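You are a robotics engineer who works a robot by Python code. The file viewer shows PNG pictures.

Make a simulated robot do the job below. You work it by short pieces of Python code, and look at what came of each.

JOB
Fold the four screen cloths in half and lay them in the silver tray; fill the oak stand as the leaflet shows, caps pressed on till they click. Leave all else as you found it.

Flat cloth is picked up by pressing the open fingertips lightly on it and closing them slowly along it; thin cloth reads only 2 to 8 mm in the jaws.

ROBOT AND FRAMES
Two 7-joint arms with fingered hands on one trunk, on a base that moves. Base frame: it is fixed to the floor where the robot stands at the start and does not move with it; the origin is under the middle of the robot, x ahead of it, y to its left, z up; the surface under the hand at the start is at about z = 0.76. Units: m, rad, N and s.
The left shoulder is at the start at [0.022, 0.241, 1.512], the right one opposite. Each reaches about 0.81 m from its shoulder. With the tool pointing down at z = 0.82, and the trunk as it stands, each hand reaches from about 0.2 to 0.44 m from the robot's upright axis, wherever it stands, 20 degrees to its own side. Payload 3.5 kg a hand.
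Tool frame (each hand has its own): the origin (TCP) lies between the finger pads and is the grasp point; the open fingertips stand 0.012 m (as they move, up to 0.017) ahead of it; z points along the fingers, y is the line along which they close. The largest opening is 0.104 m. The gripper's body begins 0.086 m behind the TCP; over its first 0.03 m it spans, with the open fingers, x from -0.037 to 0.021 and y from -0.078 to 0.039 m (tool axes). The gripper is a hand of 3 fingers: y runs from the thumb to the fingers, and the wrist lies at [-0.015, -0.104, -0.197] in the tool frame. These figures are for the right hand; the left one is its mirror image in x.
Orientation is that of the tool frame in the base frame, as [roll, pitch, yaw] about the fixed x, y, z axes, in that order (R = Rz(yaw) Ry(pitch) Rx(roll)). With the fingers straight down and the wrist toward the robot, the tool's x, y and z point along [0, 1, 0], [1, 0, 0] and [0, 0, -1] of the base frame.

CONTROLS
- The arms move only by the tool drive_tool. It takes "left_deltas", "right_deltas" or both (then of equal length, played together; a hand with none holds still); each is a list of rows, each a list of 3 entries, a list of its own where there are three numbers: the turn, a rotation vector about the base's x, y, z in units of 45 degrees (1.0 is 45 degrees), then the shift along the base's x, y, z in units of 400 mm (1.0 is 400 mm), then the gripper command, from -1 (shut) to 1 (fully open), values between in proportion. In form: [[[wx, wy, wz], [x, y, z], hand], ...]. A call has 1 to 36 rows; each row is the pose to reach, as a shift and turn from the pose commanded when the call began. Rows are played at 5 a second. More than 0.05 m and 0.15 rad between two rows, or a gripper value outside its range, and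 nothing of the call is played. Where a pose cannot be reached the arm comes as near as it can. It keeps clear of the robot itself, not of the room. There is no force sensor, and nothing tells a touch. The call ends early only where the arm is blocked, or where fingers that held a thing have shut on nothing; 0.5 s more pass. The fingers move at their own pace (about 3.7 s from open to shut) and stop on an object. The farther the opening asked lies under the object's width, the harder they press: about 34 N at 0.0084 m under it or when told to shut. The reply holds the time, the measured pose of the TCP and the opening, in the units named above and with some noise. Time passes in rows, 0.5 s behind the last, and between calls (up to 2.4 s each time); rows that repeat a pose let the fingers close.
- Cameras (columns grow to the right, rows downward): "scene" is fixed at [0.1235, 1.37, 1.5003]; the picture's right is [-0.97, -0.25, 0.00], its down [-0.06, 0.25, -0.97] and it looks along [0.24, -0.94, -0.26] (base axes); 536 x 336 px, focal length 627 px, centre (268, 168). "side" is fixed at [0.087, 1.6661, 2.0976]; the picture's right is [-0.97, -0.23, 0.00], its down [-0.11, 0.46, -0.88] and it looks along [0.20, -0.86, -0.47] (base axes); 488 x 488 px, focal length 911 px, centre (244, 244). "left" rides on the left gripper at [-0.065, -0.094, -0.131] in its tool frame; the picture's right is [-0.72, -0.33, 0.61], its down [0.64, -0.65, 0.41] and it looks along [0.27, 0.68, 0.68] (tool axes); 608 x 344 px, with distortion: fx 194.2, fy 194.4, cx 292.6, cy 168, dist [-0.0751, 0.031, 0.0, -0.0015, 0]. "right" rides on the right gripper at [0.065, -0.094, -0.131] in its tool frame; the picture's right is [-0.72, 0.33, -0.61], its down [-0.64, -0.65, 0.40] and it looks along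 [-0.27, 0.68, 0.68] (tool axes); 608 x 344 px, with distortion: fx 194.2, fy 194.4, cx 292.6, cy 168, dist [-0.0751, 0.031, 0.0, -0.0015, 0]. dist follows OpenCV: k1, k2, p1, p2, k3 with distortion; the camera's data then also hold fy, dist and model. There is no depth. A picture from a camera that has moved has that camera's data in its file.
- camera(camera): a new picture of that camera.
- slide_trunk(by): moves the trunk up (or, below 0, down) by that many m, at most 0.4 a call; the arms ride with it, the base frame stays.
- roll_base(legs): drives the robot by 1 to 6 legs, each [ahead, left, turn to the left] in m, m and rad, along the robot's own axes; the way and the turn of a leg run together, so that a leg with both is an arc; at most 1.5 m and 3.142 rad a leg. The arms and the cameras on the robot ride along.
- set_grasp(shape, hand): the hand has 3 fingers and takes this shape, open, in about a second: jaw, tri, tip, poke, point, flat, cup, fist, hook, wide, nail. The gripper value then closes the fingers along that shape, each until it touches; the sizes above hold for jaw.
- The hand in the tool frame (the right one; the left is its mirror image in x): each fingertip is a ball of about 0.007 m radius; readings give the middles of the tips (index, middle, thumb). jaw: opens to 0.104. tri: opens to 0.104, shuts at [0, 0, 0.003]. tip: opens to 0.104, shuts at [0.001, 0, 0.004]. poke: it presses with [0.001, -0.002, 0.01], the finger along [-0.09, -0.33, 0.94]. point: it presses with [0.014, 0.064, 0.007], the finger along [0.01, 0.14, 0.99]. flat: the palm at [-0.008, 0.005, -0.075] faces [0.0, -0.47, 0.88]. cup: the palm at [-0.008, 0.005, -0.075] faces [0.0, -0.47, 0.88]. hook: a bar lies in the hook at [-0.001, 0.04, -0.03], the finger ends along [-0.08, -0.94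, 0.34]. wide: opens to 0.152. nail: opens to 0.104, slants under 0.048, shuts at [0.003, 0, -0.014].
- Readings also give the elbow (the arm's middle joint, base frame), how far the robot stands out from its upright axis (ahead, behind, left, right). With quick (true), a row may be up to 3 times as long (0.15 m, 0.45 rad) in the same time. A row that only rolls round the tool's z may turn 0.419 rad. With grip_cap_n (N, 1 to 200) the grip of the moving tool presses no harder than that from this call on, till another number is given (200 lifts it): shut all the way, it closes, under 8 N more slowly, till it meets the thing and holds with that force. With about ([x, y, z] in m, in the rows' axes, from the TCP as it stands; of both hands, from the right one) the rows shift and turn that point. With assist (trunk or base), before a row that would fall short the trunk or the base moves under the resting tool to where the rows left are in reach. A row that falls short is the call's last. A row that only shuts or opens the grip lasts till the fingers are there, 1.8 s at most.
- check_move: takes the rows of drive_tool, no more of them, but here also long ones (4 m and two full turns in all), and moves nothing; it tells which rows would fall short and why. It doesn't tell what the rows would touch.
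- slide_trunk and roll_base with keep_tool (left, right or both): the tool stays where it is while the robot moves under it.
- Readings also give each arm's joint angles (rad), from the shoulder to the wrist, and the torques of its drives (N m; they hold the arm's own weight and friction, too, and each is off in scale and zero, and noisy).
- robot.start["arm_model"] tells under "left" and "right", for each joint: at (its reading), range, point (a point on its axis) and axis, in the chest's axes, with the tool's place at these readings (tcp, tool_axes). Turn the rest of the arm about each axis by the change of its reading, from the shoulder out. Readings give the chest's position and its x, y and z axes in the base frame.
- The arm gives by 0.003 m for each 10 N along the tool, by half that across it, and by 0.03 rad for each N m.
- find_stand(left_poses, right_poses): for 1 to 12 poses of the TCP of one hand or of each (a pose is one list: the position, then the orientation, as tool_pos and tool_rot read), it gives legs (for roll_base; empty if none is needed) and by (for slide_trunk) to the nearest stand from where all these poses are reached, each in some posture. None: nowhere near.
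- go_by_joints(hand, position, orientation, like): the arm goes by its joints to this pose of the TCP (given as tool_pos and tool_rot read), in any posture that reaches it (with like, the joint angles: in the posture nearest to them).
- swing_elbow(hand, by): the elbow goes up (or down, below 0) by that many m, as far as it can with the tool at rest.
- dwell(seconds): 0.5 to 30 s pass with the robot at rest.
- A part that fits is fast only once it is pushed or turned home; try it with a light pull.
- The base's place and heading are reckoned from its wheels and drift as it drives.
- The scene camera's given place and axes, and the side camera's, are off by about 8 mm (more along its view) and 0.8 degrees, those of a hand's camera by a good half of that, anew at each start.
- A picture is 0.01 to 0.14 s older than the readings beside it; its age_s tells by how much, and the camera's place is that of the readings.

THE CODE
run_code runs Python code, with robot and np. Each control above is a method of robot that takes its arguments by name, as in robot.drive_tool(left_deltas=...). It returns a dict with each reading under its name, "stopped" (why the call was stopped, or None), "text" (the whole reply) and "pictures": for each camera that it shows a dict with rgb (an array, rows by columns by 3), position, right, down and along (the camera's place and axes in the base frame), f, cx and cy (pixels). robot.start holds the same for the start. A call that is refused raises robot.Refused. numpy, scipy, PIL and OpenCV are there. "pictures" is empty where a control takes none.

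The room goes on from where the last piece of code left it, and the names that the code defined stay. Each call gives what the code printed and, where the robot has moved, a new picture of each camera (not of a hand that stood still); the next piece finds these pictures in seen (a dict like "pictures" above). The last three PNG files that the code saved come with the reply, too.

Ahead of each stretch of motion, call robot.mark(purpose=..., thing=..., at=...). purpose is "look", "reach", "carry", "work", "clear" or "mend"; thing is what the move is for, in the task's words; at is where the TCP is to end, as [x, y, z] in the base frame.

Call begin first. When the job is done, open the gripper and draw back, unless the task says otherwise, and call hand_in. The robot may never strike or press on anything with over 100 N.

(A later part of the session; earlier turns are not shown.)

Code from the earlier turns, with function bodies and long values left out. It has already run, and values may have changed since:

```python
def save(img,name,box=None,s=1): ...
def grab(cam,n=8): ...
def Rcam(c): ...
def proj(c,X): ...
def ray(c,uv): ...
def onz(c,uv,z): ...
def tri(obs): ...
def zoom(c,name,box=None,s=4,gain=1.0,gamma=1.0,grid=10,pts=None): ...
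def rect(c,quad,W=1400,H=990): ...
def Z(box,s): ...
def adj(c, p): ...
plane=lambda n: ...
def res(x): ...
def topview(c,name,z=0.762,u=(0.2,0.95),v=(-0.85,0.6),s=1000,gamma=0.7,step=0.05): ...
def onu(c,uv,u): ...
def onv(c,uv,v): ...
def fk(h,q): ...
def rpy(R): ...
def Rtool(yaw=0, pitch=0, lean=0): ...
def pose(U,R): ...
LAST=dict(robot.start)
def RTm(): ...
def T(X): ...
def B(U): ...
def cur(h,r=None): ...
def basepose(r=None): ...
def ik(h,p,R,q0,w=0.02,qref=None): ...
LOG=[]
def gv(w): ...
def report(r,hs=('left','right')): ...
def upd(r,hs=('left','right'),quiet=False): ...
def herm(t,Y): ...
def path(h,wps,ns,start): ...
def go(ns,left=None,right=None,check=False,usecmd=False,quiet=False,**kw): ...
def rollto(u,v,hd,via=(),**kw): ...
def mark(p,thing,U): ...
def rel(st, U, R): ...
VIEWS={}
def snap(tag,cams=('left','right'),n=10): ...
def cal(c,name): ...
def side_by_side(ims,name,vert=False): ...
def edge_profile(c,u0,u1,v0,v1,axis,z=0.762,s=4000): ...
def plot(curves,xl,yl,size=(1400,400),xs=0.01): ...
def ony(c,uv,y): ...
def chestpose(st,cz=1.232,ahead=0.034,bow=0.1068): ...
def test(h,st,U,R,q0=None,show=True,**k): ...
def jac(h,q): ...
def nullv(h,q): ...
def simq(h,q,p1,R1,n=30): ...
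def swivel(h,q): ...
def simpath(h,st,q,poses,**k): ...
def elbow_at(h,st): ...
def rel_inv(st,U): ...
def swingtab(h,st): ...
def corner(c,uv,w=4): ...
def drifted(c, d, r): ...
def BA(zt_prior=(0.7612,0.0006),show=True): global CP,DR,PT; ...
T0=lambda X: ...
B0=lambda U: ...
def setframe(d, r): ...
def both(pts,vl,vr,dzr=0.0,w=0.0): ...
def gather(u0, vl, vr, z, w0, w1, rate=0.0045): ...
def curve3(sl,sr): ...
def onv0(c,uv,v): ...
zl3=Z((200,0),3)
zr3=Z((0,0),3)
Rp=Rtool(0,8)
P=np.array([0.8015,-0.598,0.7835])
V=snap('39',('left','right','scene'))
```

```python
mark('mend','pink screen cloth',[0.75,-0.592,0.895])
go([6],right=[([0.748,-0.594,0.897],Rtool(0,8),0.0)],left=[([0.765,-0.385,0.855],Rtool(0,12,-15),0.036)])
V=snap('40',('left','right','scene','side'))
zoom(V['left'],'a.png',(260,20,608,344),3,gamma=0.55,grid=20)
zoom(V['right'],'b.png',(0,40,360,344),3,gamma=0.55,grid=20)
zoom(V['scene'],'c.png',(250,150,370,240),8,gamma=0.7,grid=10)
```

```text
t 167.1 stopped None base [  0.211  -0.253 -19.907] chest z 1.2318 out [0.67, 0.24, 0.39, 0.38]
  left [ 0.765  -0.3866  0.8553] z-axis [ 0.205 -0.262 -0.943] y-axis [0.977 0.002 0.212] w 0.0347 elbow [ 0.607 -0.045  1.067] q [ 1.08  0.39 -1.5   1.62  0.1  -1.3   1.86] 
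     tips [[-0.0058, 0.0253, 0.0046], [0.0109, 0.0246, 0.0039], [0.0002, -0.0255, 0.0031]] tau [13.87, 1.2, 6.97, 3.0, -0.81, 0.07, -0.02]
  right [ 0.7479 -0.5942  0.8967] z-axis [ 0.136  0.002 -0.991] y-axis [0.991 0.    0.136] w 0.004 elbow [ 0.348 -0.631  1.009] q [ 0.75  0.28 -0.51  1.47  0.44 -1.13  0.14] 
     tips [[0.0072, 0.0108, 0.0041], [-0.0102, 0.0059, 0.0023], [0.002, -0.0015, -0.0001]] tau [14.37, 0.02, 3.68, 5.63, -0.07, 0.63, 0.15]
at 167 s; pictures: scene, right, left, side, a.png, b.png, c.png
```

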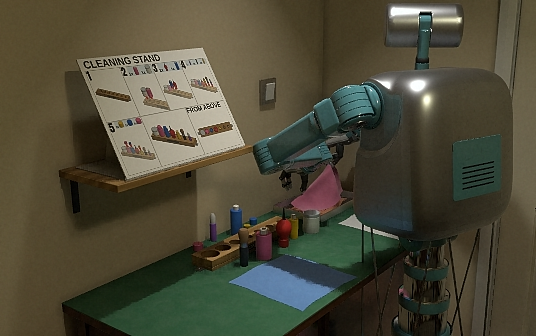

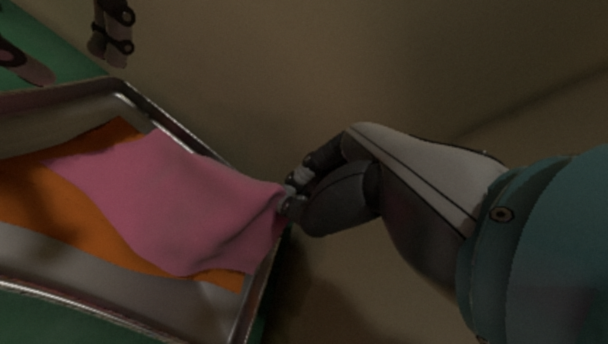

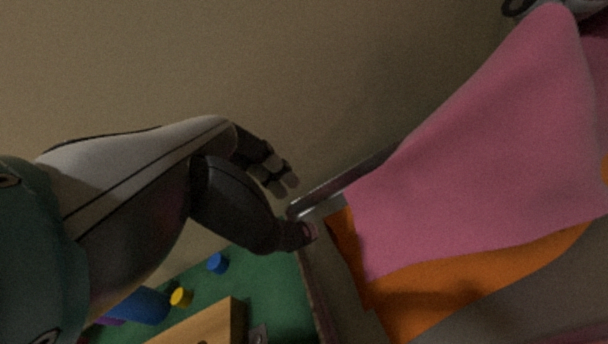

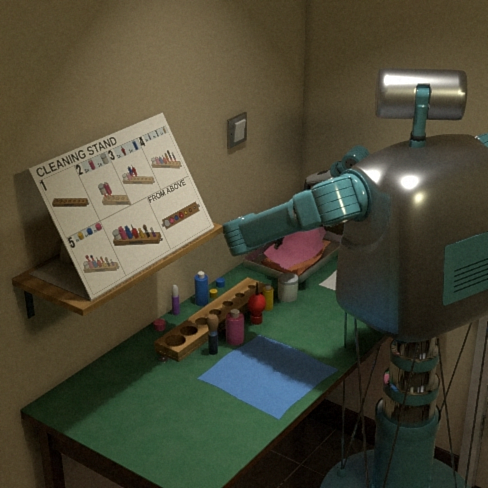

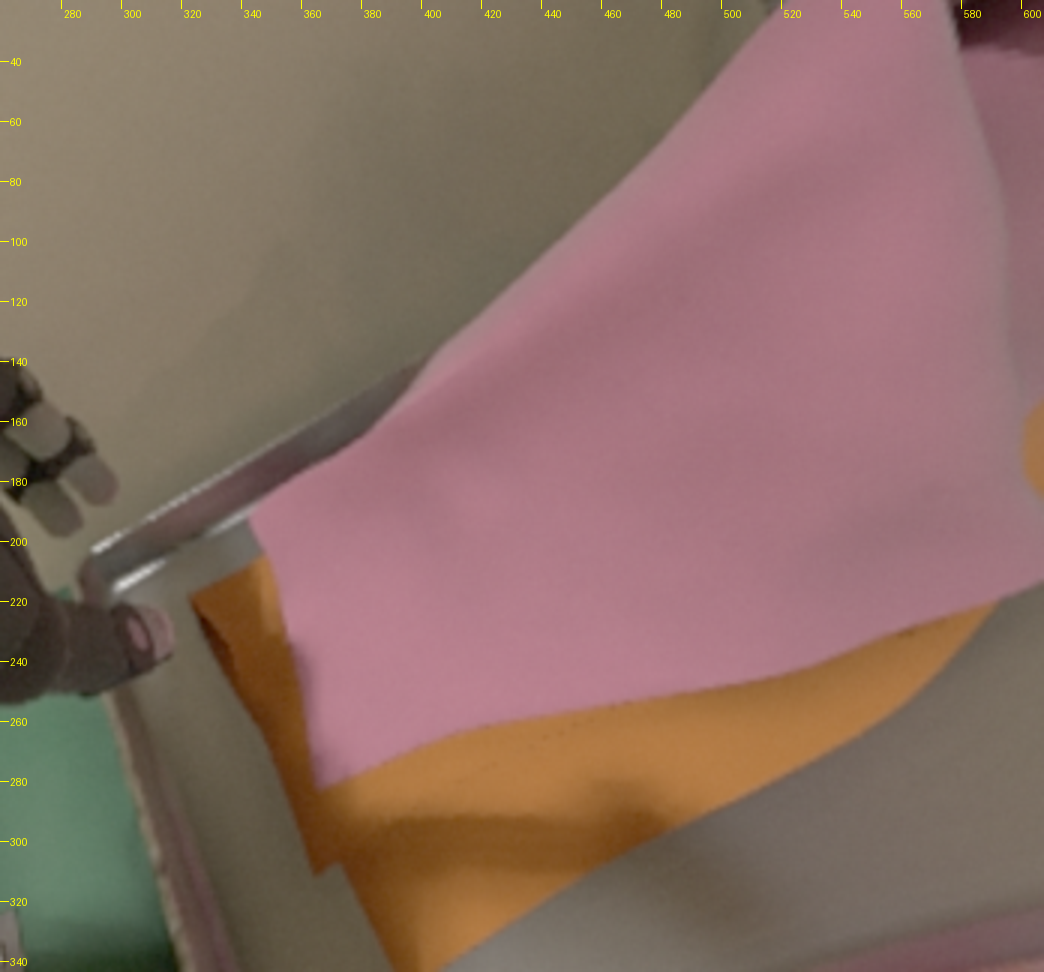

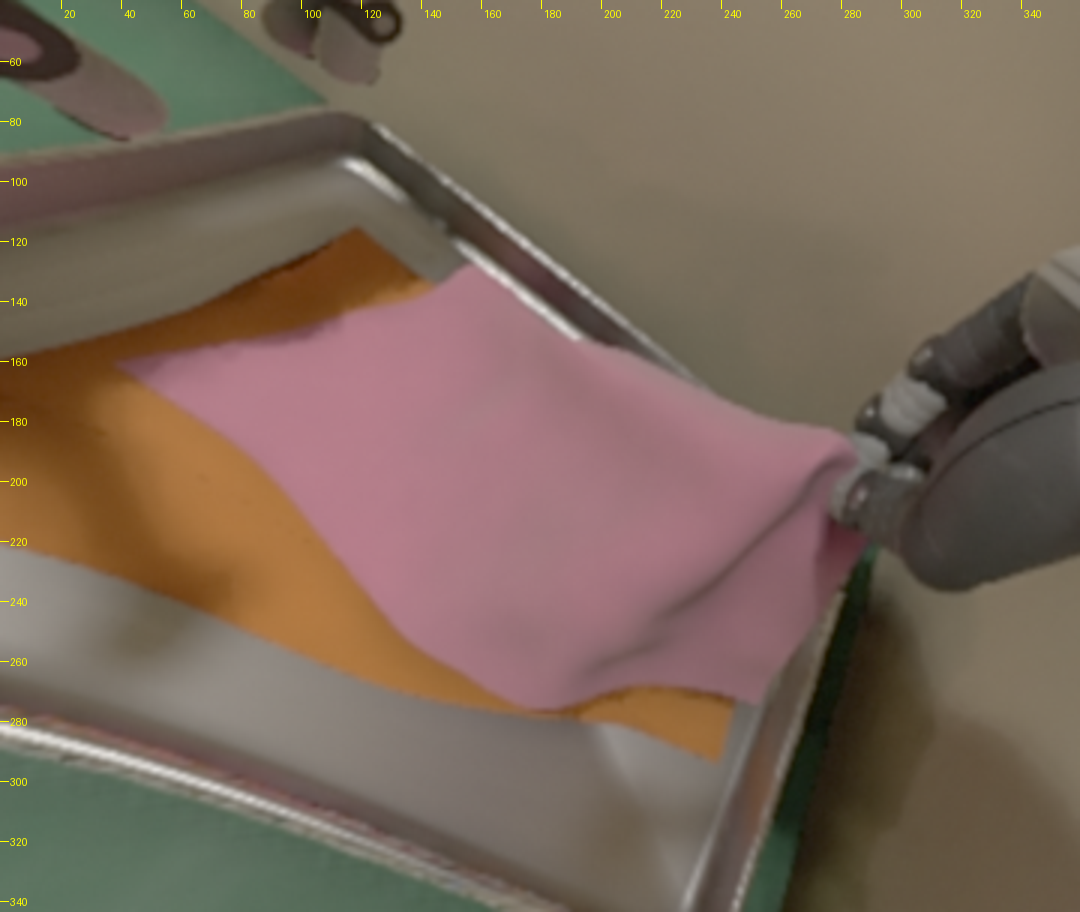

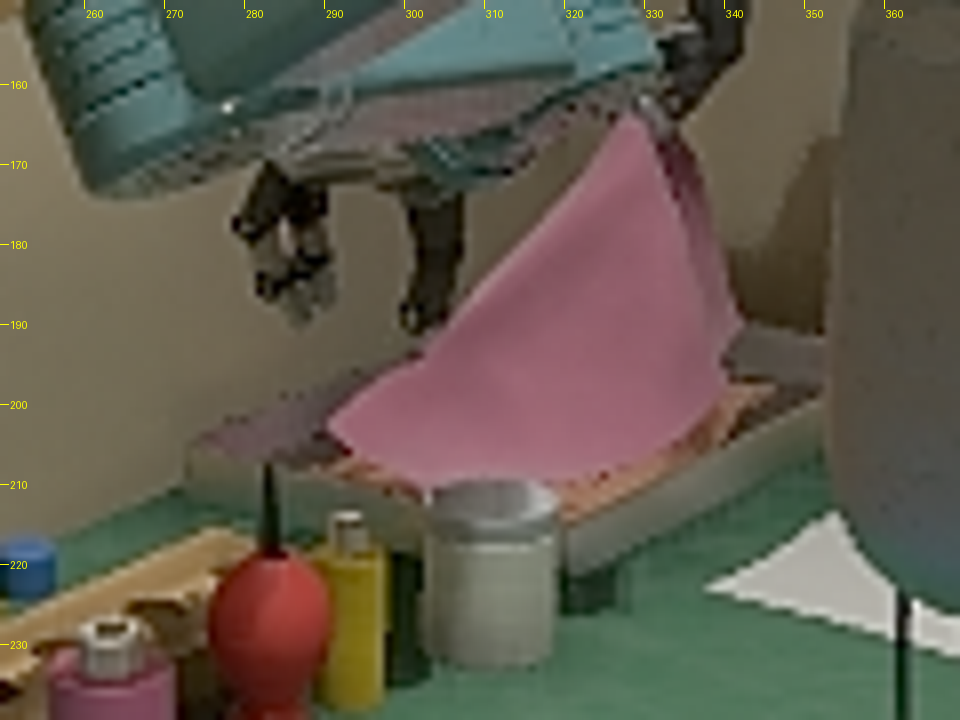

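```python
cl=cal(V['left'],'left'); cr=cal(V['right'],'right')
za=Z((260,20),3); zb=Z((0,40),3)
for n,a,b in [('foldL',(248,513),(473,265)),('NL',(320,788),(115,365)),('orFL',(190,595),(357,228))]:
    X,e=tri([(cl,za(*a)),(cr,zb(*b))]); print(n,T(X).round(4),e)
Ls=[(290,484),(335,456),(370,428),(410,388),(440,350),(500,295),(560,240),(640,170),(700,95)]
Rs=[(473,265),(520,300),(580,338),(620,348),(680,378),(730,405),(780,424),(830,430)]
Rd=np.array([np.array(Rs[i])*(1-t)+np.array(Rs[i+1])*t for i in range(len(Rs)-1) for t in np.linspace(0,1,20,endpoint=False)])
for a in Ls:
    best=[]
    for b in Rd:
        X,e=tri([(cl,za(*a)),(cr,zb(*b))]); best.append((round(np.linalg.norm(e[0])+np.linalg.norm(e[1]),2),tuple(b.round()),T(X).round(3)))
    best.sort(key=lambda x:x[0]); print(a,best[0], best[6])
zoom(V['scene'],'a.png',(220,120,300,190),10,gamma=0.7)
zoom(V['side'],'b.png',(190,195,280,270),10,gamma=0.7)
for r in LOG[-4:]: print(r['left_joint torques'])
```

```text
foldL [ 0.8154 -0.4365  0.784 ] [array([0.3, 0.4]), array([ 0.2, -0.4])]
NL [ 0.7155 -0.4077  0.7704] [array([0.2, 0.3]), array([ 0.4, -0.2])]
orFL [ 0.799  -0.3982  0.777 ] [array([0.2, 0.2]), array([ 0.1, -0.2])]
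(290, 484) (np.float64(0.0), (np.float64(487.0), np.float64(276.0)), array([ 0.796, -0.453,  0.808])) (np.float64(0.0), (np.float64(647.0), np.float64(362.0)), array([ 1.027, -0.506,  0.559]))
(335, 456) (np.float64(0.0), (np.float64(544.0), np.float64(315.0)), array([ 0.806, -0.476,  0.799])) (np.float64(0.28), (np.float64(535.0), np.float64(310.0)), array([ 0.8  , -0.473,  0.805]))
(370, 428) (np.float64(0.0), (np.float64(565.0), np.float64(328.0)), array([ 0.797, -0.488,  0.812])) (np.float64(0.24), (np.float64(582.0), np.float64(338.0)), array([ 0.808, -0.493,  0.8  ]))
(410, 388) (np.float64(0.0), (np.float64(529.0), np.float64(306.0)), array([ 0.76 , -0.485,  0.855])) (np.float64(0.24), (np.float64(594.0), np.float64(342.0)), array([ 0.789, -0.502,  0.827]))
(440, 350) (np.float64(0.0), (np.float64(485.0), np.float64(274.0)), array([ 0.738, -0.48 ,  0.883])) (np.float64(0.0), (np.float64(656.0), np.float64(366.0)), array([ 0.804, -0.525,  0.82 ]))
(500, 295) (np.float64(0.0), (np.float64(482.0), np.float64(272.0)), array([ 0.726, -0.486,  0.899])) (np.float64(0.0), (np.float64(682.0), np.float64(379.0)), array([ 0.786, -0.536,  0.844]))
(560, 240) (np.float64(0.0), (np.float64(478.0), np.float64(268.0)), array([ 0.717, -0.489,  0.91 ])) (np.float64(0.28), (np.float64(475.0), np.float64(267.0)), array([ 0.716, -0.489,  0.911]))
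(640, 170) (np.float64(0.0), (np.float64(480.0), np.float64(270.0)), array([ 0.709, -0.494,  0.92 ])) (np.float64(0.0), (np.float64(735.0), np.float64(407.0)), array([ 0.759, -0.553,  0.88 ]))
(700, 95) (np.float64(0.24), (np.float64(798.0), np.float64(426.0)), array([ 0.764, -0.572,  0.887])) (np.float64(1.3), (np.float64(808.0), np.float64(427.0)), array([ 0.767, -0.575,  0.886]))
[17.24, -0.92, 5.95, 2.55, -0.82, -0.01, 0.0]
[17.29, -1.15, 5.98, 2.39, -0.82, -0.01, 0.0]
[17.37, -1.29, 5.92, 2.47, -0.84, -0.01, 0.02]
[13.87, 1.2, 6.97, 3.0, -0.81, 0.07, -0.02]
at 167 s; pictures: a.png, b.png
```

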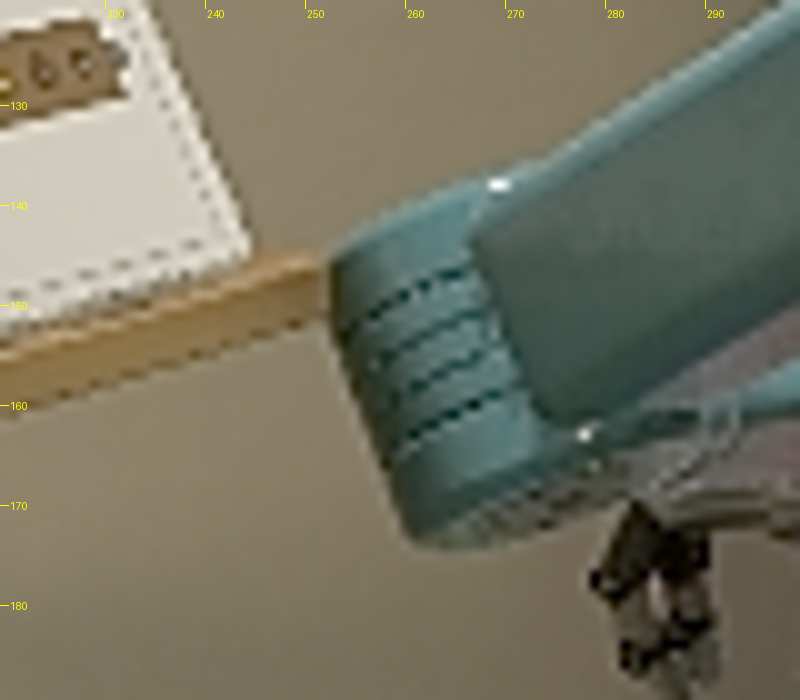

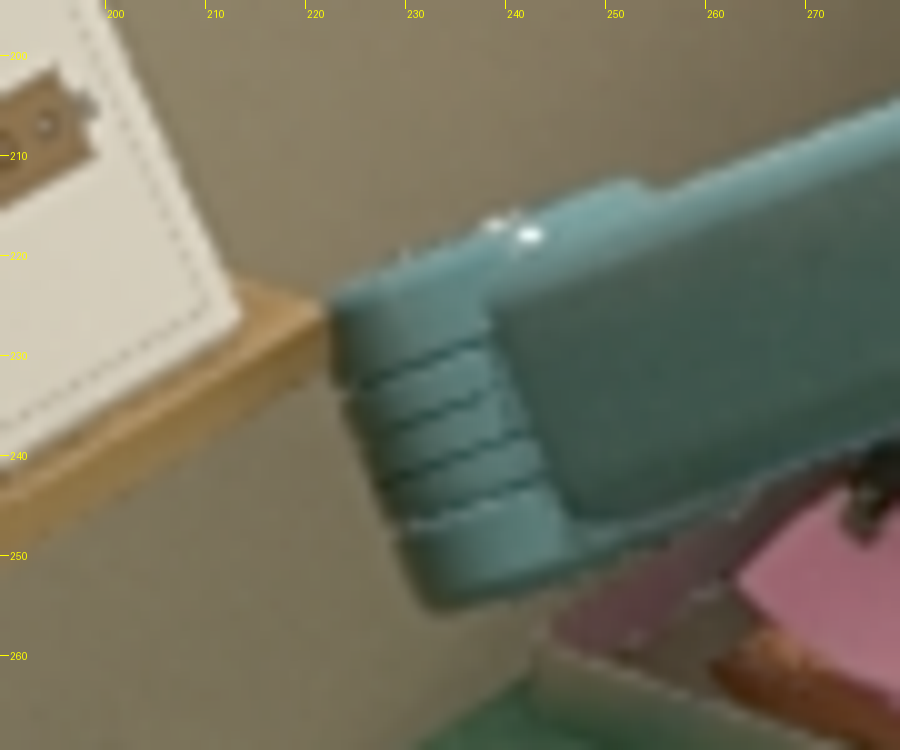

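```python
def qnow(h): return np.array(LAST[h+'_joint angles'])
b=basepose()
Rp=Rtool(-8,5,-10)
simpath('left',b,qnow('left'),[([0.775,-0.41,0.85],Rtool(-2,10,-13)),([0.795,-0.455,0.825],Rp),([0.798,-0.464,0.792],Rp),([0.76,-0.44,0.87],Rtool(0,8,0)),([0.70,-0.43,0.92],Rtool(0,10,0)),([0.62,-0.43,0.90],Rtool(0,10,0))])
simpath('right',b,qnow('right'),[([0.70,-0.60,0.92],Rtool(0,10,0)),([0.62,-0.60,0.90],Rtool(0,10,0))])
```

```text
left [ 0.775 -0.41   0.85 ] q [ 1.12  0.29 -1.49  1.44  0.19 -1.22  1.77] elbow [ 0.602 -0.075  1.074] wrist [ 0.64 -0.35  1.02] sw 76
  left [ 0.795 -0.455  0.825] q [ 1.16  0.09 -1.49  1.04  0.37 -1.01  1.54] elbow [ 0.593 -0.136  1.083] wrist [ 0.68 -0.39  1.01] sw 77
  left [ 0.798 -0.464  0.792] q [ 1.13 -0.   -1.51  0.83  0.35 -0.88  1.54] elbow [ 0.576 -0.161  1.073] wrist [ 0.69 -0.4   0.97] sw 76
  left [ 0.76 -0.44  0.87] q [ 1.22  0.05 -1.51  1.22  0.34 -1.46  1.64] elbow [ 0.595 -0.151  1.097] wrist [ 0.63 -0.42  1.05] sw 77
  left [ 0.7  -0.43  0.92] q [ 1.24  0.1  -1.51  1.57  0.33 -1.76  1.72] elbow [ 0.603 -0.138  1.104] wrist [ 0.56 -0.41  1.1 ] sw 76
  left [ 0.62 -0.43  0.9 ] q [ 1.15  0.03 -1.58  1.71  0.27 -1.93  1.86] elbow [ 0.582 -0.153  1.078] wrist [ 0.48 -0.41  1.08] sw 73
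  right [ 0.7  -0.6   0.92] q [ 0.64  0.38 -0.46  1.72  0.46 -1.21  0.19] elbow [ 0.303 -0.649  0.998] wrist [ 0.56 -0.62  1.1 ] sw 33
  right [ 0.62 -0.6   0.9 ] q [ 0.38  0.52 -0.39  2.01  0.45 -1.2   0.24] elbow [ 0.224 -0.664  0.981] wrist [ 0.48 -0.62  1.08] sw 37
at 167 s; pictures: none, as the robot has not moved
```

```python
P=np.array([0.7975,-0.464,0.7935])
mark('mend','pink screen cloth',P)
go([2,3,3],left=[([0.772,-0.412,0.850],Rtool(-2,10,-12),0.034),([0.795,-0.458,0.825],Rp,0.034),(P,Rp,0.034)])
V=snap('41',('left','right'))
zoom(V['left'],'a.png',(230,110,400,280),6,gamma=0.55,grid=10)
zoom(V['right'],'b.png',(90,70,260,220),6,gamma=0.55,grid=10)
```

```text
t 169.1 stopped None base [  0.211  -0.253 -19.907] chest z 1.231 out [0.68, 0.24, 0.3, 0.38]
  left [ 0.7981 -0.463   0.7934] z-axis [ 0.06  -0.177 -0.982] y-axis [ 0.986 -0.14   0.085] w 0.0338 elbow [ 0.586 -0.155  1.071] q [ 1.12  0.02 -1.51  0.9   0.34 -0.93  1.55] 
     tips [[-0.0058, 0.0237, 0.0043], [0.0106, 0.0231, 0.0045], [0.0002, -0.0255, 0.0031]] tau [17.58, -0.93, 4.86, 2.67, -0.66, 0.2, 0.03]
at 169 s; pictures: scene, left, side, a.png, b.png
```

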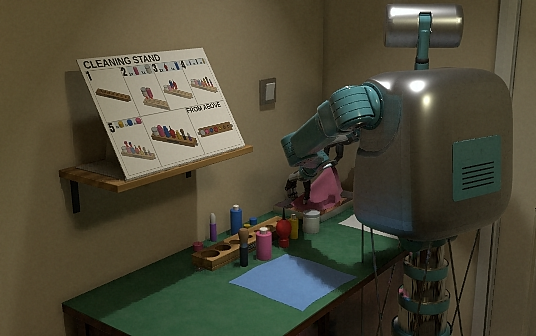

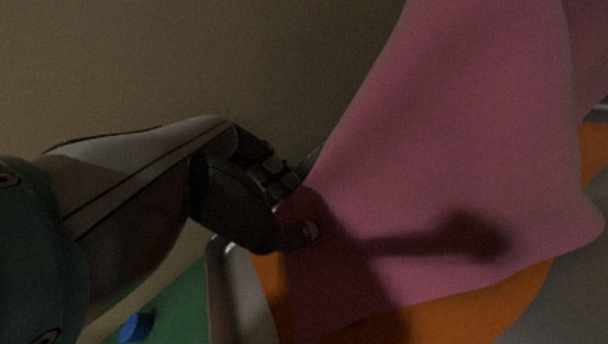

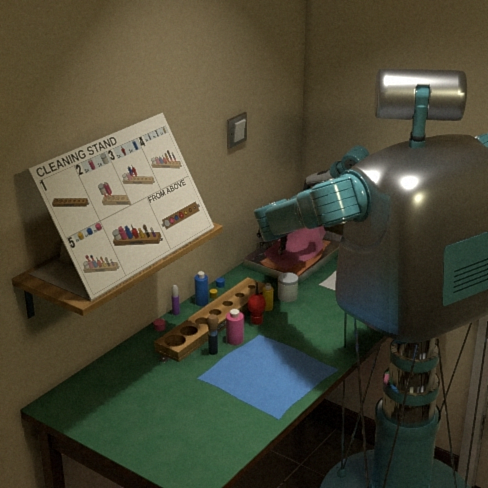

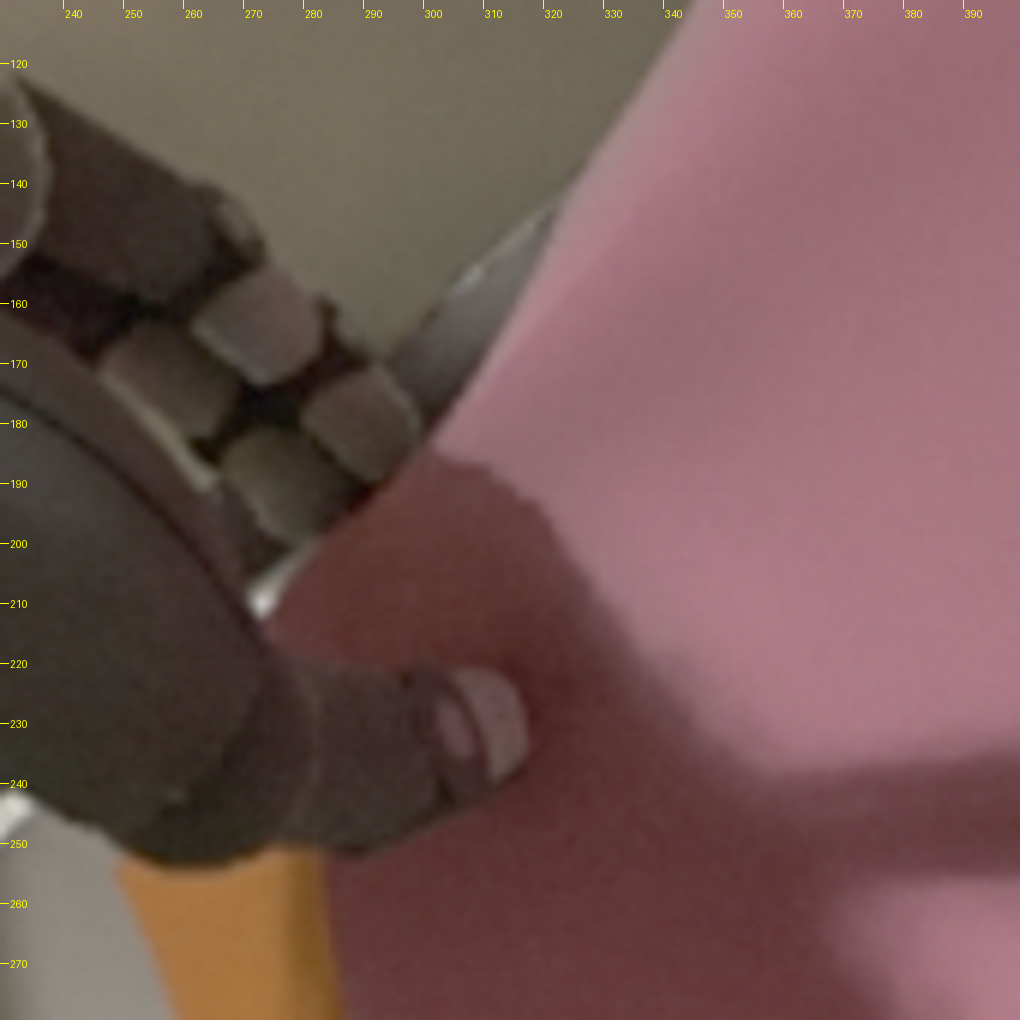

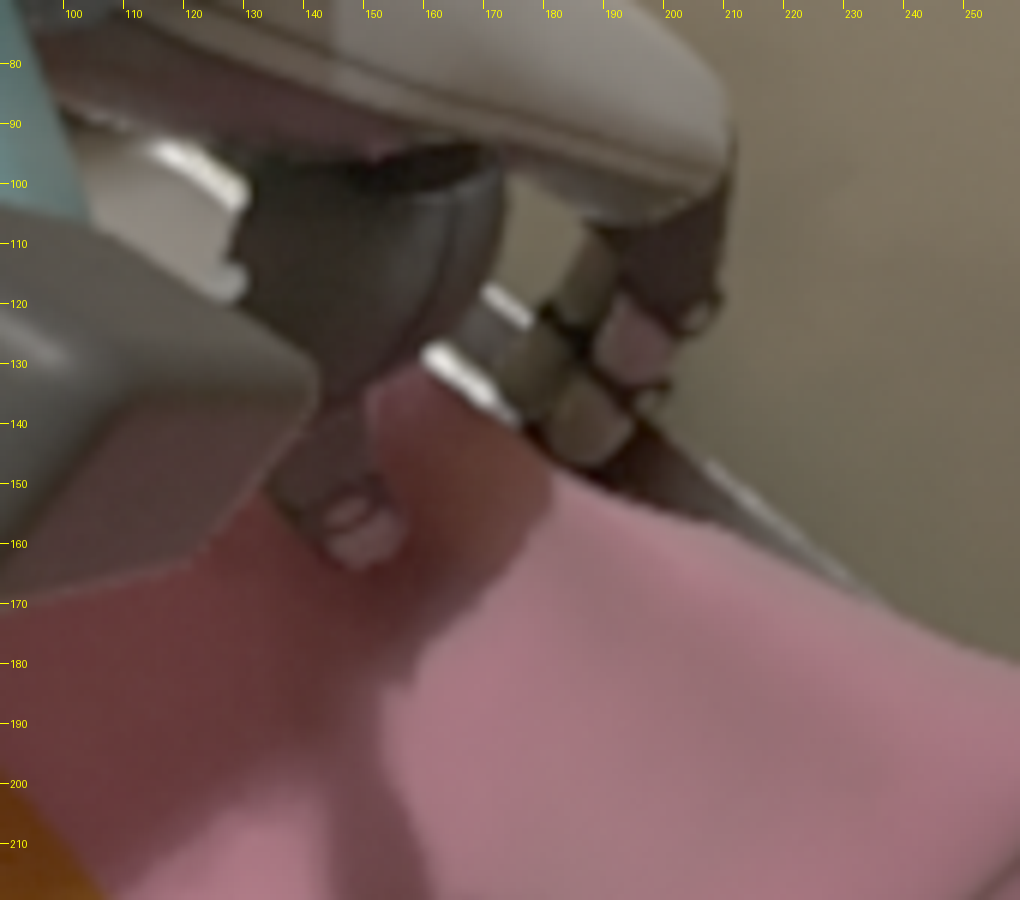

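```python
P1=np.array([0.7975,-0.464,0.7865]); P2=np.array([0.794,-0.464,0.7875])
go([2,6,2],left=[(P1,Rp,0.032),(P2,Rp,0.0),(P2,Rp,0.0)])
V=snap('42',('left','right'))
zoom(V['left'],'a.png',(230,110,400,280),6,gamma=0.55,grid=10)
zoom(V['right'],'b.png',(90,70,260,220),6,gamma=0.55,grid=10)
```

```text
t 172.0 stopped None base [  0.211  -0.253 -19.907] chest z 1.231 out [0.67, 0.24, 0.3, 0.38]
  left [ 0.7944 -0.4634  0.7878] z-axis [ 0.06  -0.189 -0.98 ] y-axis [ 0.987 -0.138  0.087] w 0.0065 elbow [ 0.583 -0.154  1.067] q [ 1.11  0.02 -1.51  0.9   0.31 -0.92  1.57] 
     tips [[-0.0062, 0.0092, 0.0031], [0.0109, 0.0074, 0.0033], [-0.0023, -0.0038, 0.0007]] tau [17.6, -1.32, 4.85, 2.38, -0.48, 0.18, -0.01]
at 172 s; pictures: scene, left, side, a.png, b.png
```

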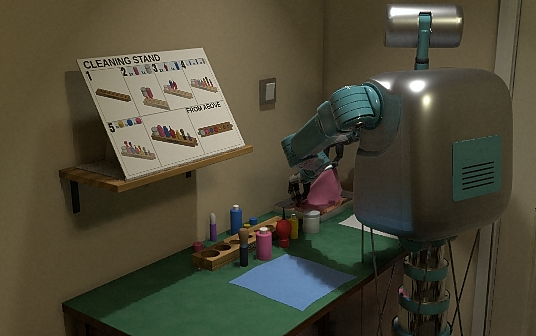

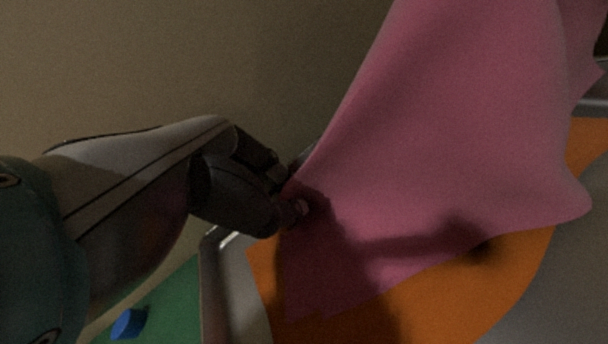

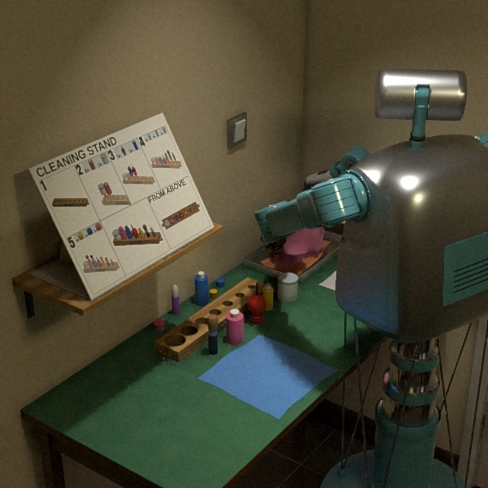

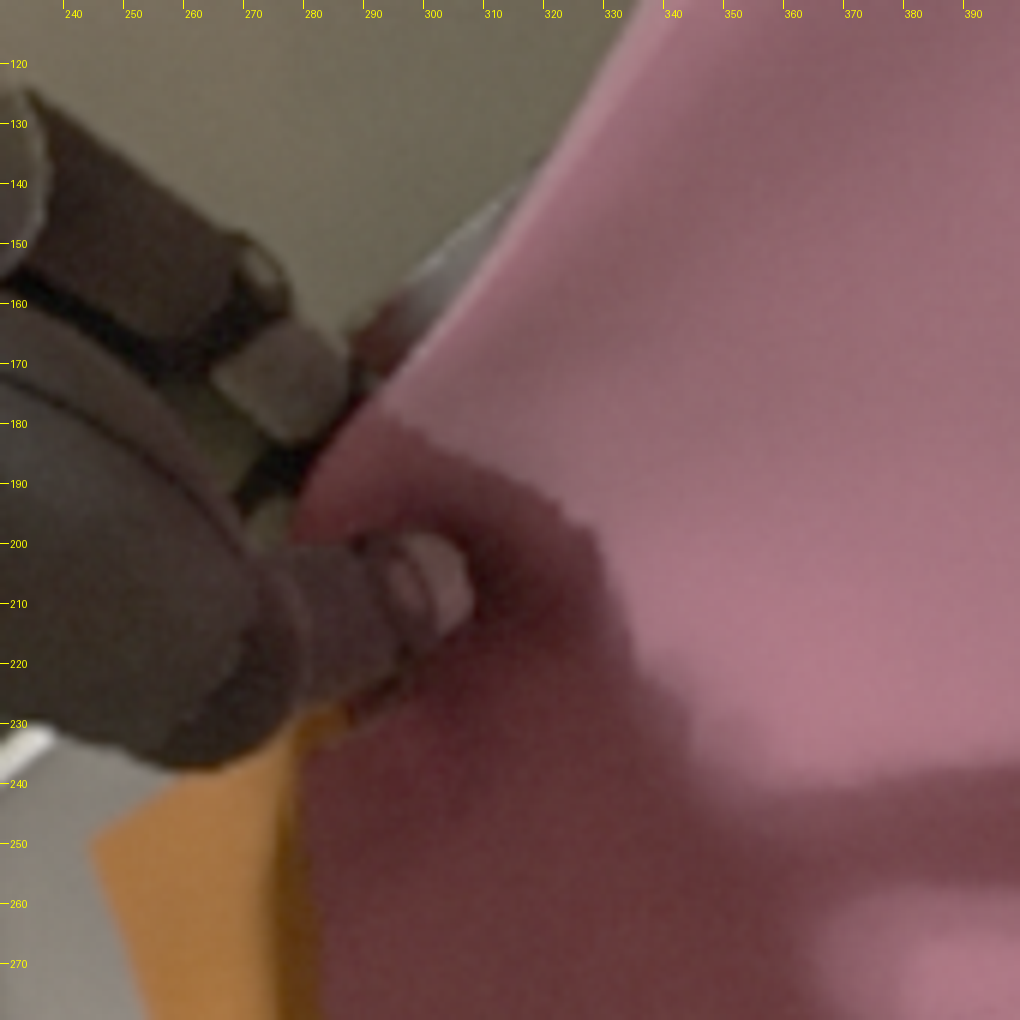

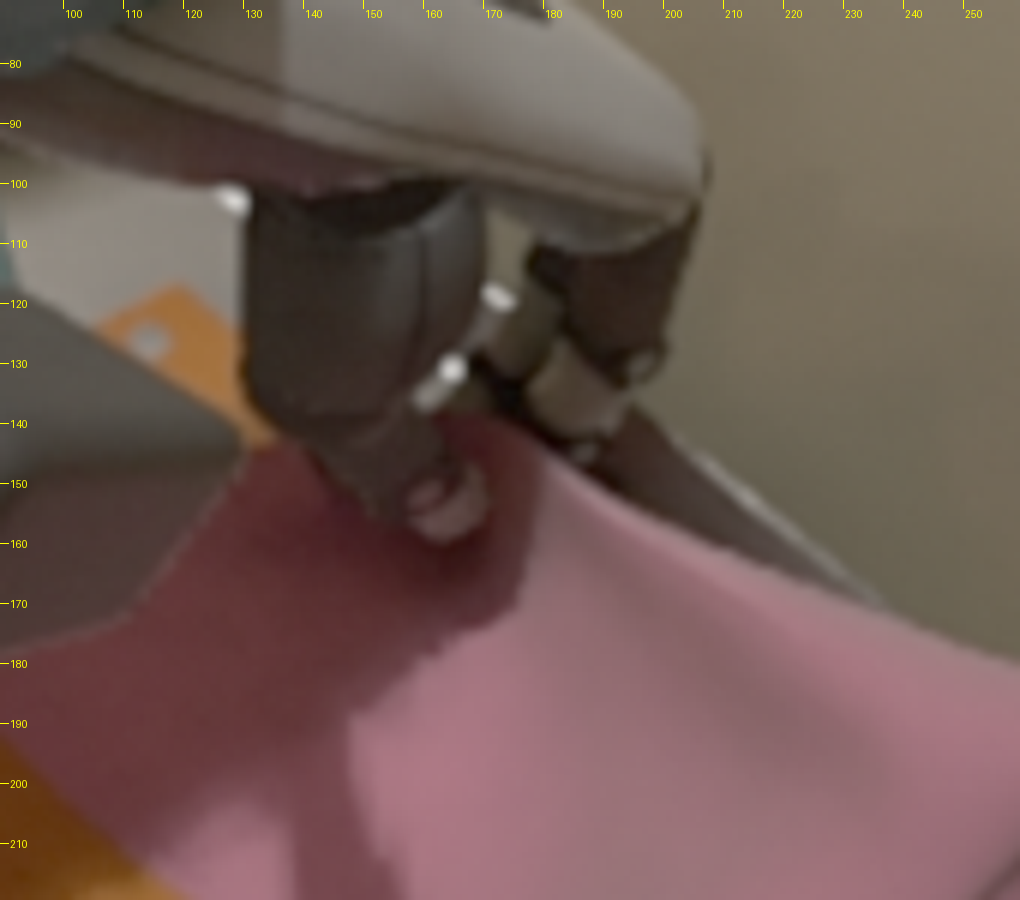

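```python
mark('mend','pink screen cloth',[0.68,-0.603,0.93])
upd(robot.swing_elbow(hand='right',by=-0.025),('right',))
go([4,4,3],left=[([0.765,-0.440,0.850],Rtool(-4,7,-5),0.0),([0.715,-0.427,0.915],Rtool(0,9,0),0.0),([0.680,-0.426,0.930],Rtool(0,10,0),0.0)],
   right=[([0.738,-0.598,0.910],Rtool(0,8),0.0),([0.708,-0.601,0.926],Rtool(0,9),0.0),([0.680,-0.602,0.930],Rtool(0,10),0.0)])
V=snap('43',('left','right','scene','side'))
zoom(V['left'],'a.png',(200,0,608,344),3,gamma=0.6,grid=20)
zoom(V['right'],'b.png',(0,0,408,344),3,gamma=0.6,grid=20)
zoom(V['scene'],'c.png',(270,135,380,235),9,gamma=0.7,grid=10)
```

```text
t 173.1 stopped None base [  0.211  -0.253 -19.907] chest z 1.2314 out [0.67, 0.24, 0.3, 0.3]
  right [ 0.7481 -0.5928  0.8968] z-axis [ 0.135  0.002 -0.991] y-axis [0.991 0.002 0.135] w 0.0037 elbow [ 0.356 -0.569  0.988] q [ 0.66  0.05 -0.2   1.47  0.26 -1.23 -0.13] 
     tips [[0.0072, 0.0108, 0.0041], [-0.0102, 0.0059, 0.0023], [0.002, -0.0015, -0.0001]] tau [14.04, -0.31, 0.75, 6.2, 0.06, 0.74, 0.16]
t 176.5 stopped None base [  0.211  -0.253 -19.907] chest z 1.2325 out [0.6, 0.24, 0.3, 0.39]
  left [ 0.6795 -0.4258  0.9294] z-axis [ 0.172  0.003 -0.985] y-axis [0.985 0.    0.172] w 0.0012 elbow [ 0.607 -0.139  1.1  ] q [ 1.23  0.1  -1.5   1.68  0.32 -1.86  1.75] 
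     tips [[-0.0056, 0.0091, 0.0045], [0.0116, 0.0033, 0.0016], [-0.0028, -0.0042, 0.0024]] tau [15.76, -1.25, 6.57, 2.51, -0.8, -0.04, 0.0]
  right [ 0.6799 -0.6034  0.9305] z-axis [ 0.17   0.    -0.985] y-axis [0.985 0.001 0.17 ] w 0.0037 elbow [ 0.296 -0.625  0.977] q [ 0.53  0.3  -0.29  1.85  0.41 -1.33  0.07] 
     tips [[0.0072, 0.0108, 0.0041], [-0.0102, 0.0059, 0.0023], [0.002, -0.0015, -0.0001]] tau [11.45, 1.58, 3.15, 5.09, 0.08, 0.82, 0.04]
at 177 s; pictures: scene, right, left, side, a.png, b.png, c.png
```

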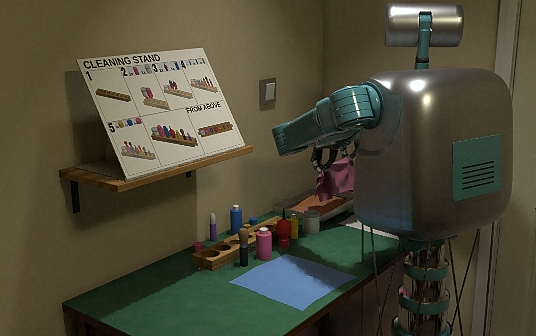

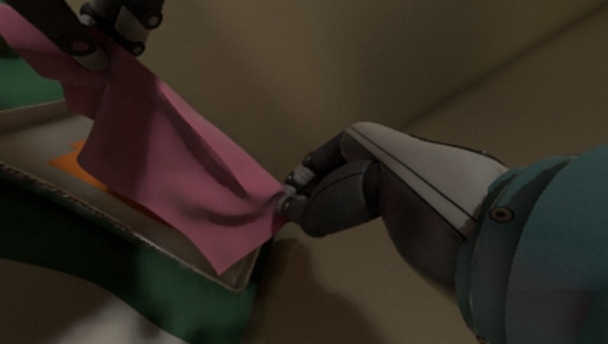

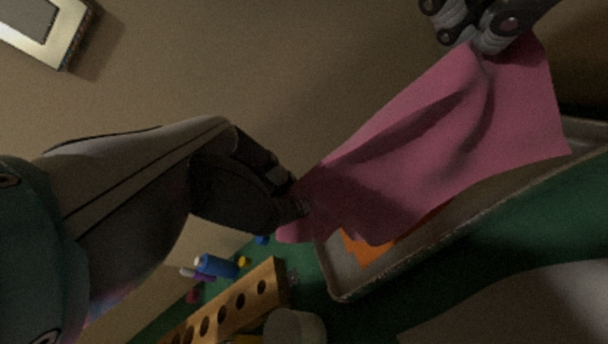

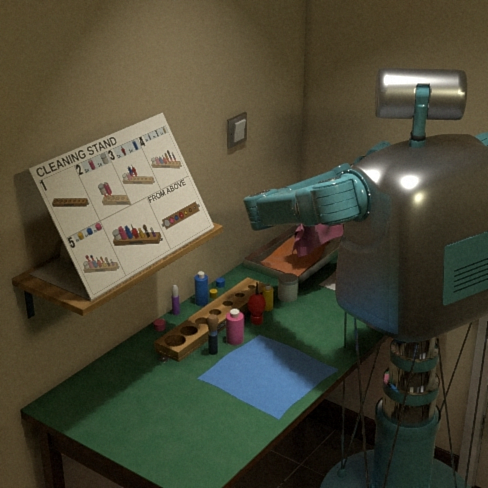

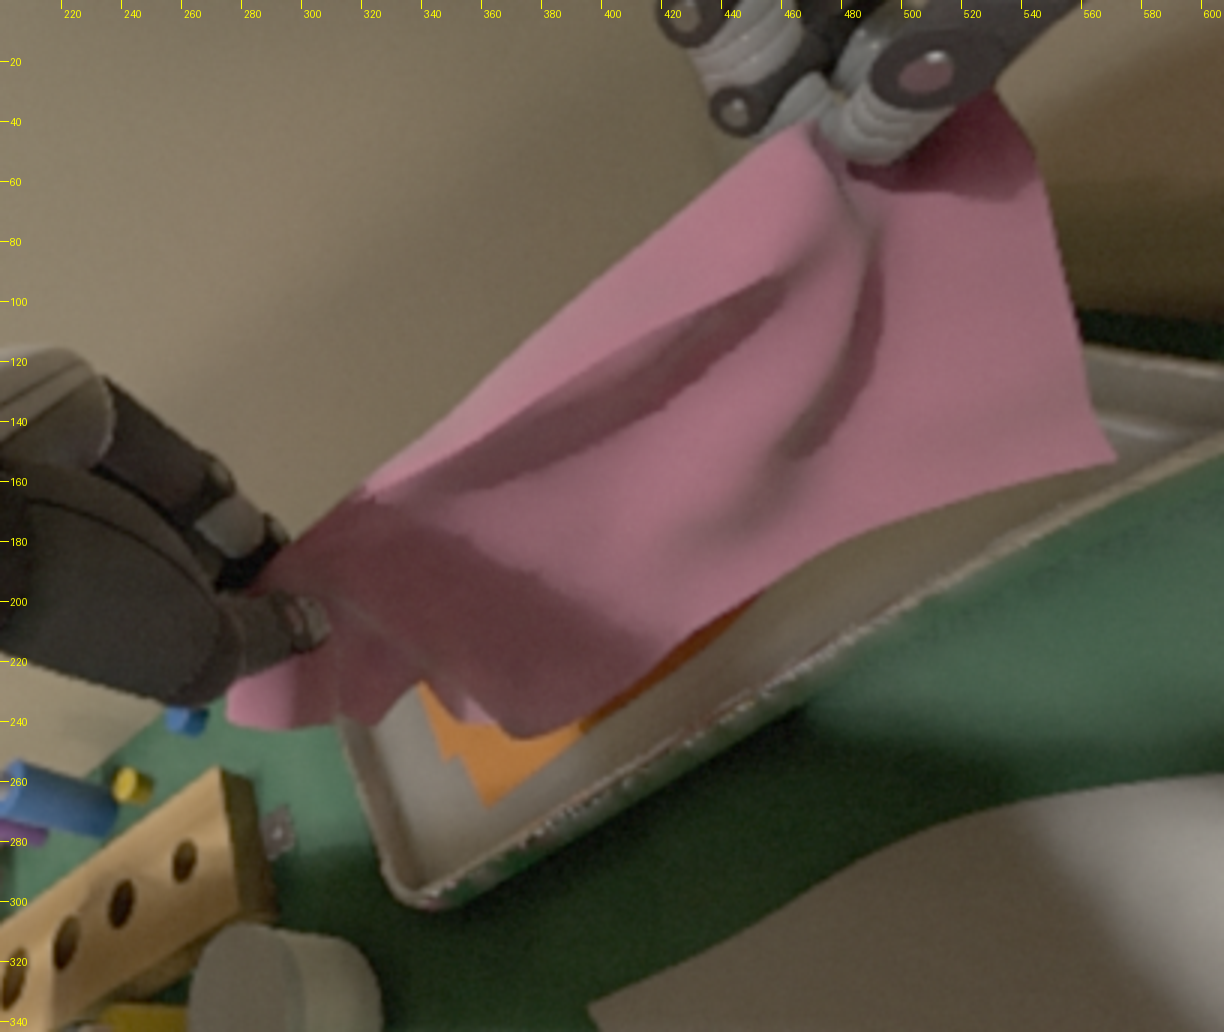

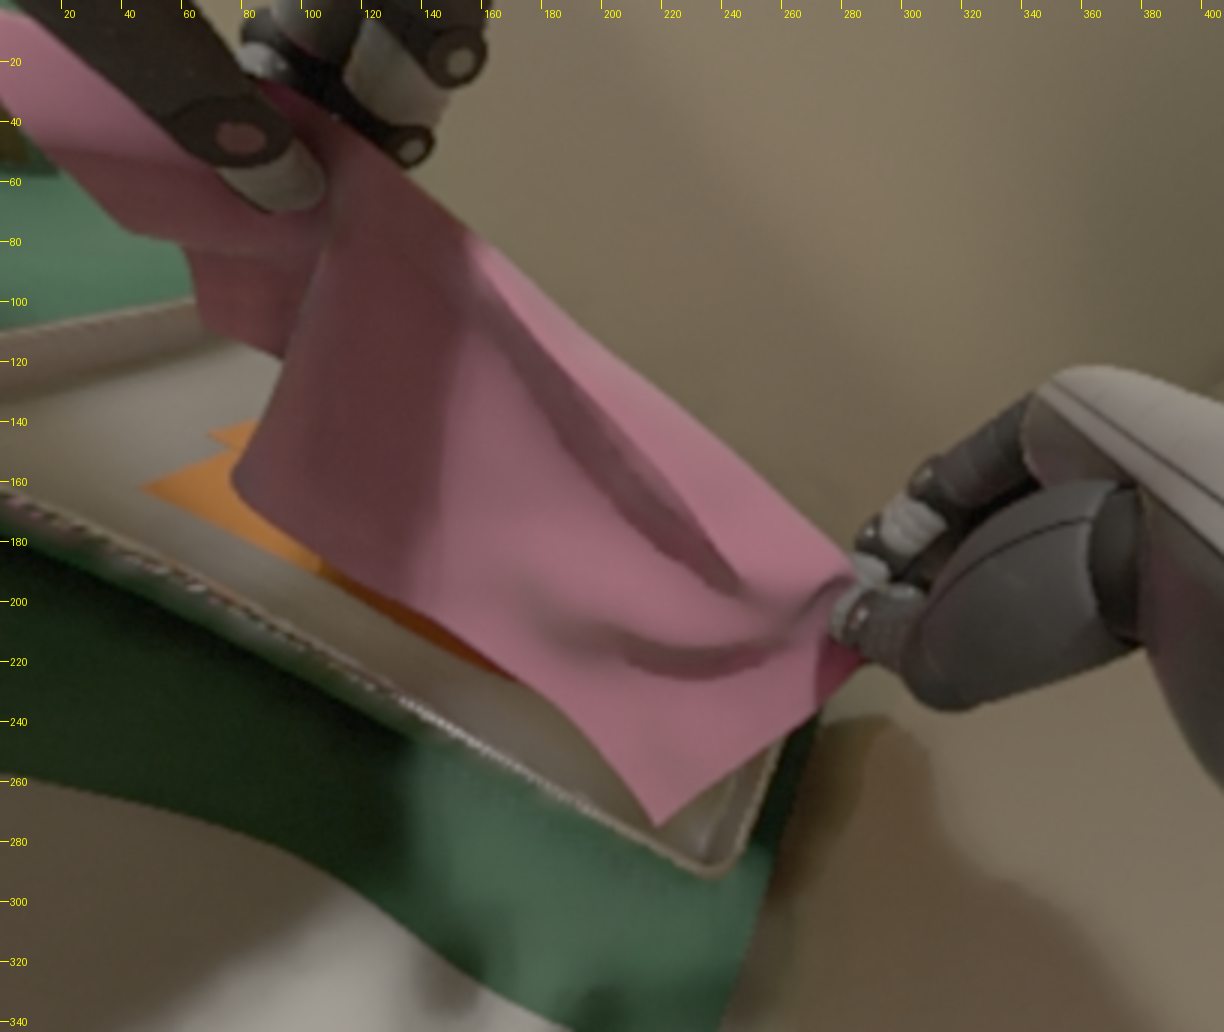

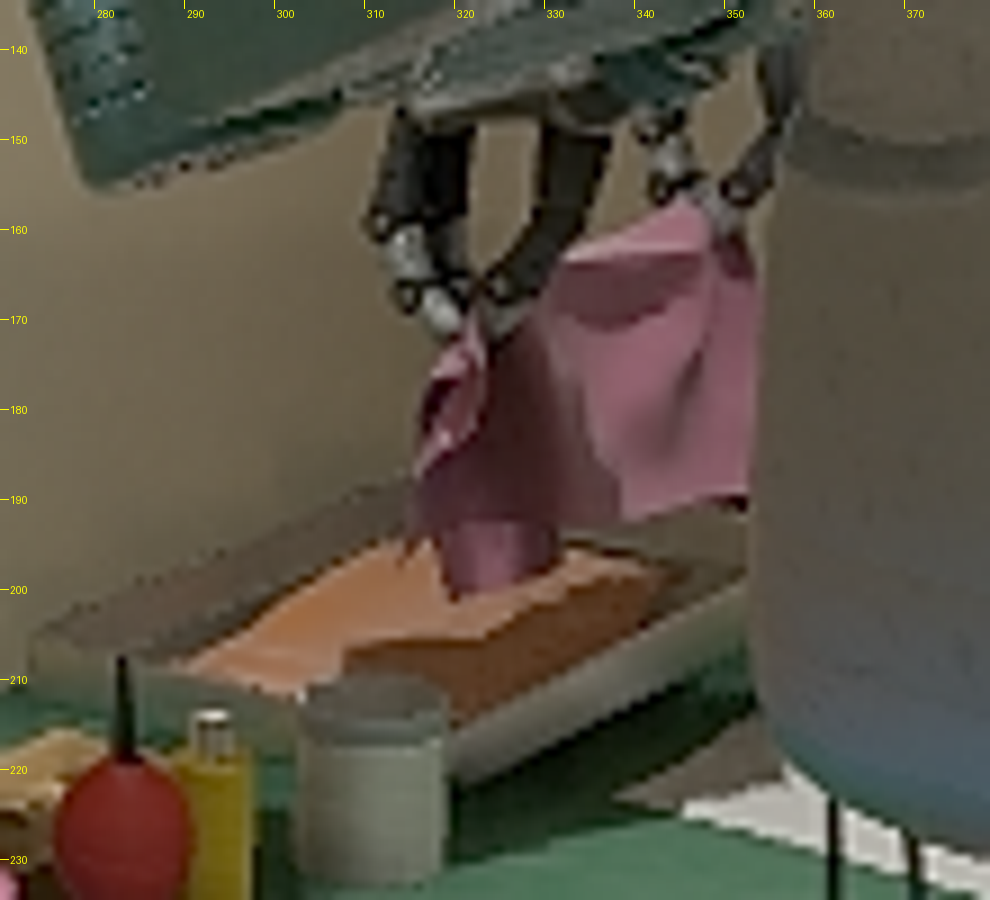

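```python
cl=cal(V['left'],'left'); cr=cal(V['right'],'right'); scc=cal(V['scene'],'scene')
for n,a,b in [('NR',(1115,460),(657,825)),('pleat',(525,738),(232,482)),('NL',(375,725),(205,330)),('x',(285,728),(130,232)),('y',(228,715),(0,100))]:
    X,e=tri([(cl,zl3(*a)),(cr,zr3(*b))]); print(n,T(X).round(4),e, ((proj(scc,B0(T(X)))[0]+0.5-[270,135])*9).round())
zc=Z((270,135),9)
for v in (-0.41,-0.45,-0.5): print(v,onv0(scc,zc(455,602),v),onv0(scc,zc(400,565),v))
V42=VIEWS['42']; zoom(V42['left'],'a.png',(480,0,608,180),6,gamma=0.55); zoom(V42['right'],'b.png',(0,100,330,344),3.5,gamma=0.55)
```

```text
NR [ 0.6406 -0.6126  0.8241] [array([0.5, 0.2]), array([ 0.2, -0.2])] [785. 486.]
pleat [ 0.647  -0.4532  0.8538] [array([-0., -0.]), array([-0.,  0.])] [566. 508.]
NL [ 0.691  -0.3988  0.8353] [array([0.5, 0.6]), array([ 0.9, -0.7])] [390. 568.]
x [ 0.7078 -0.362   0.8391] [array([3.5, 2.5]), array([ 2.7, -5.3])] [299. 574.]
y [ 0.6654 -0.3973  0.9164] [array([6.5, 3.5]), array([  0.8, -12. ])] [448. 375.]
-0.41 [ 0.66873976 -0.41        0.82304848] [ 0.6939056  -0.41        0.83298955]
-0.45 [ 0.69415429 -0.45        0.80738807] [ 0.71990185 -0.45        0.81755893]
-0.5 [ 0.72592246 -0.5         0.78781255] [ 0.75239716 -0.5         0.79827065]
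at 177 s; pictures: a.png, b.png
```

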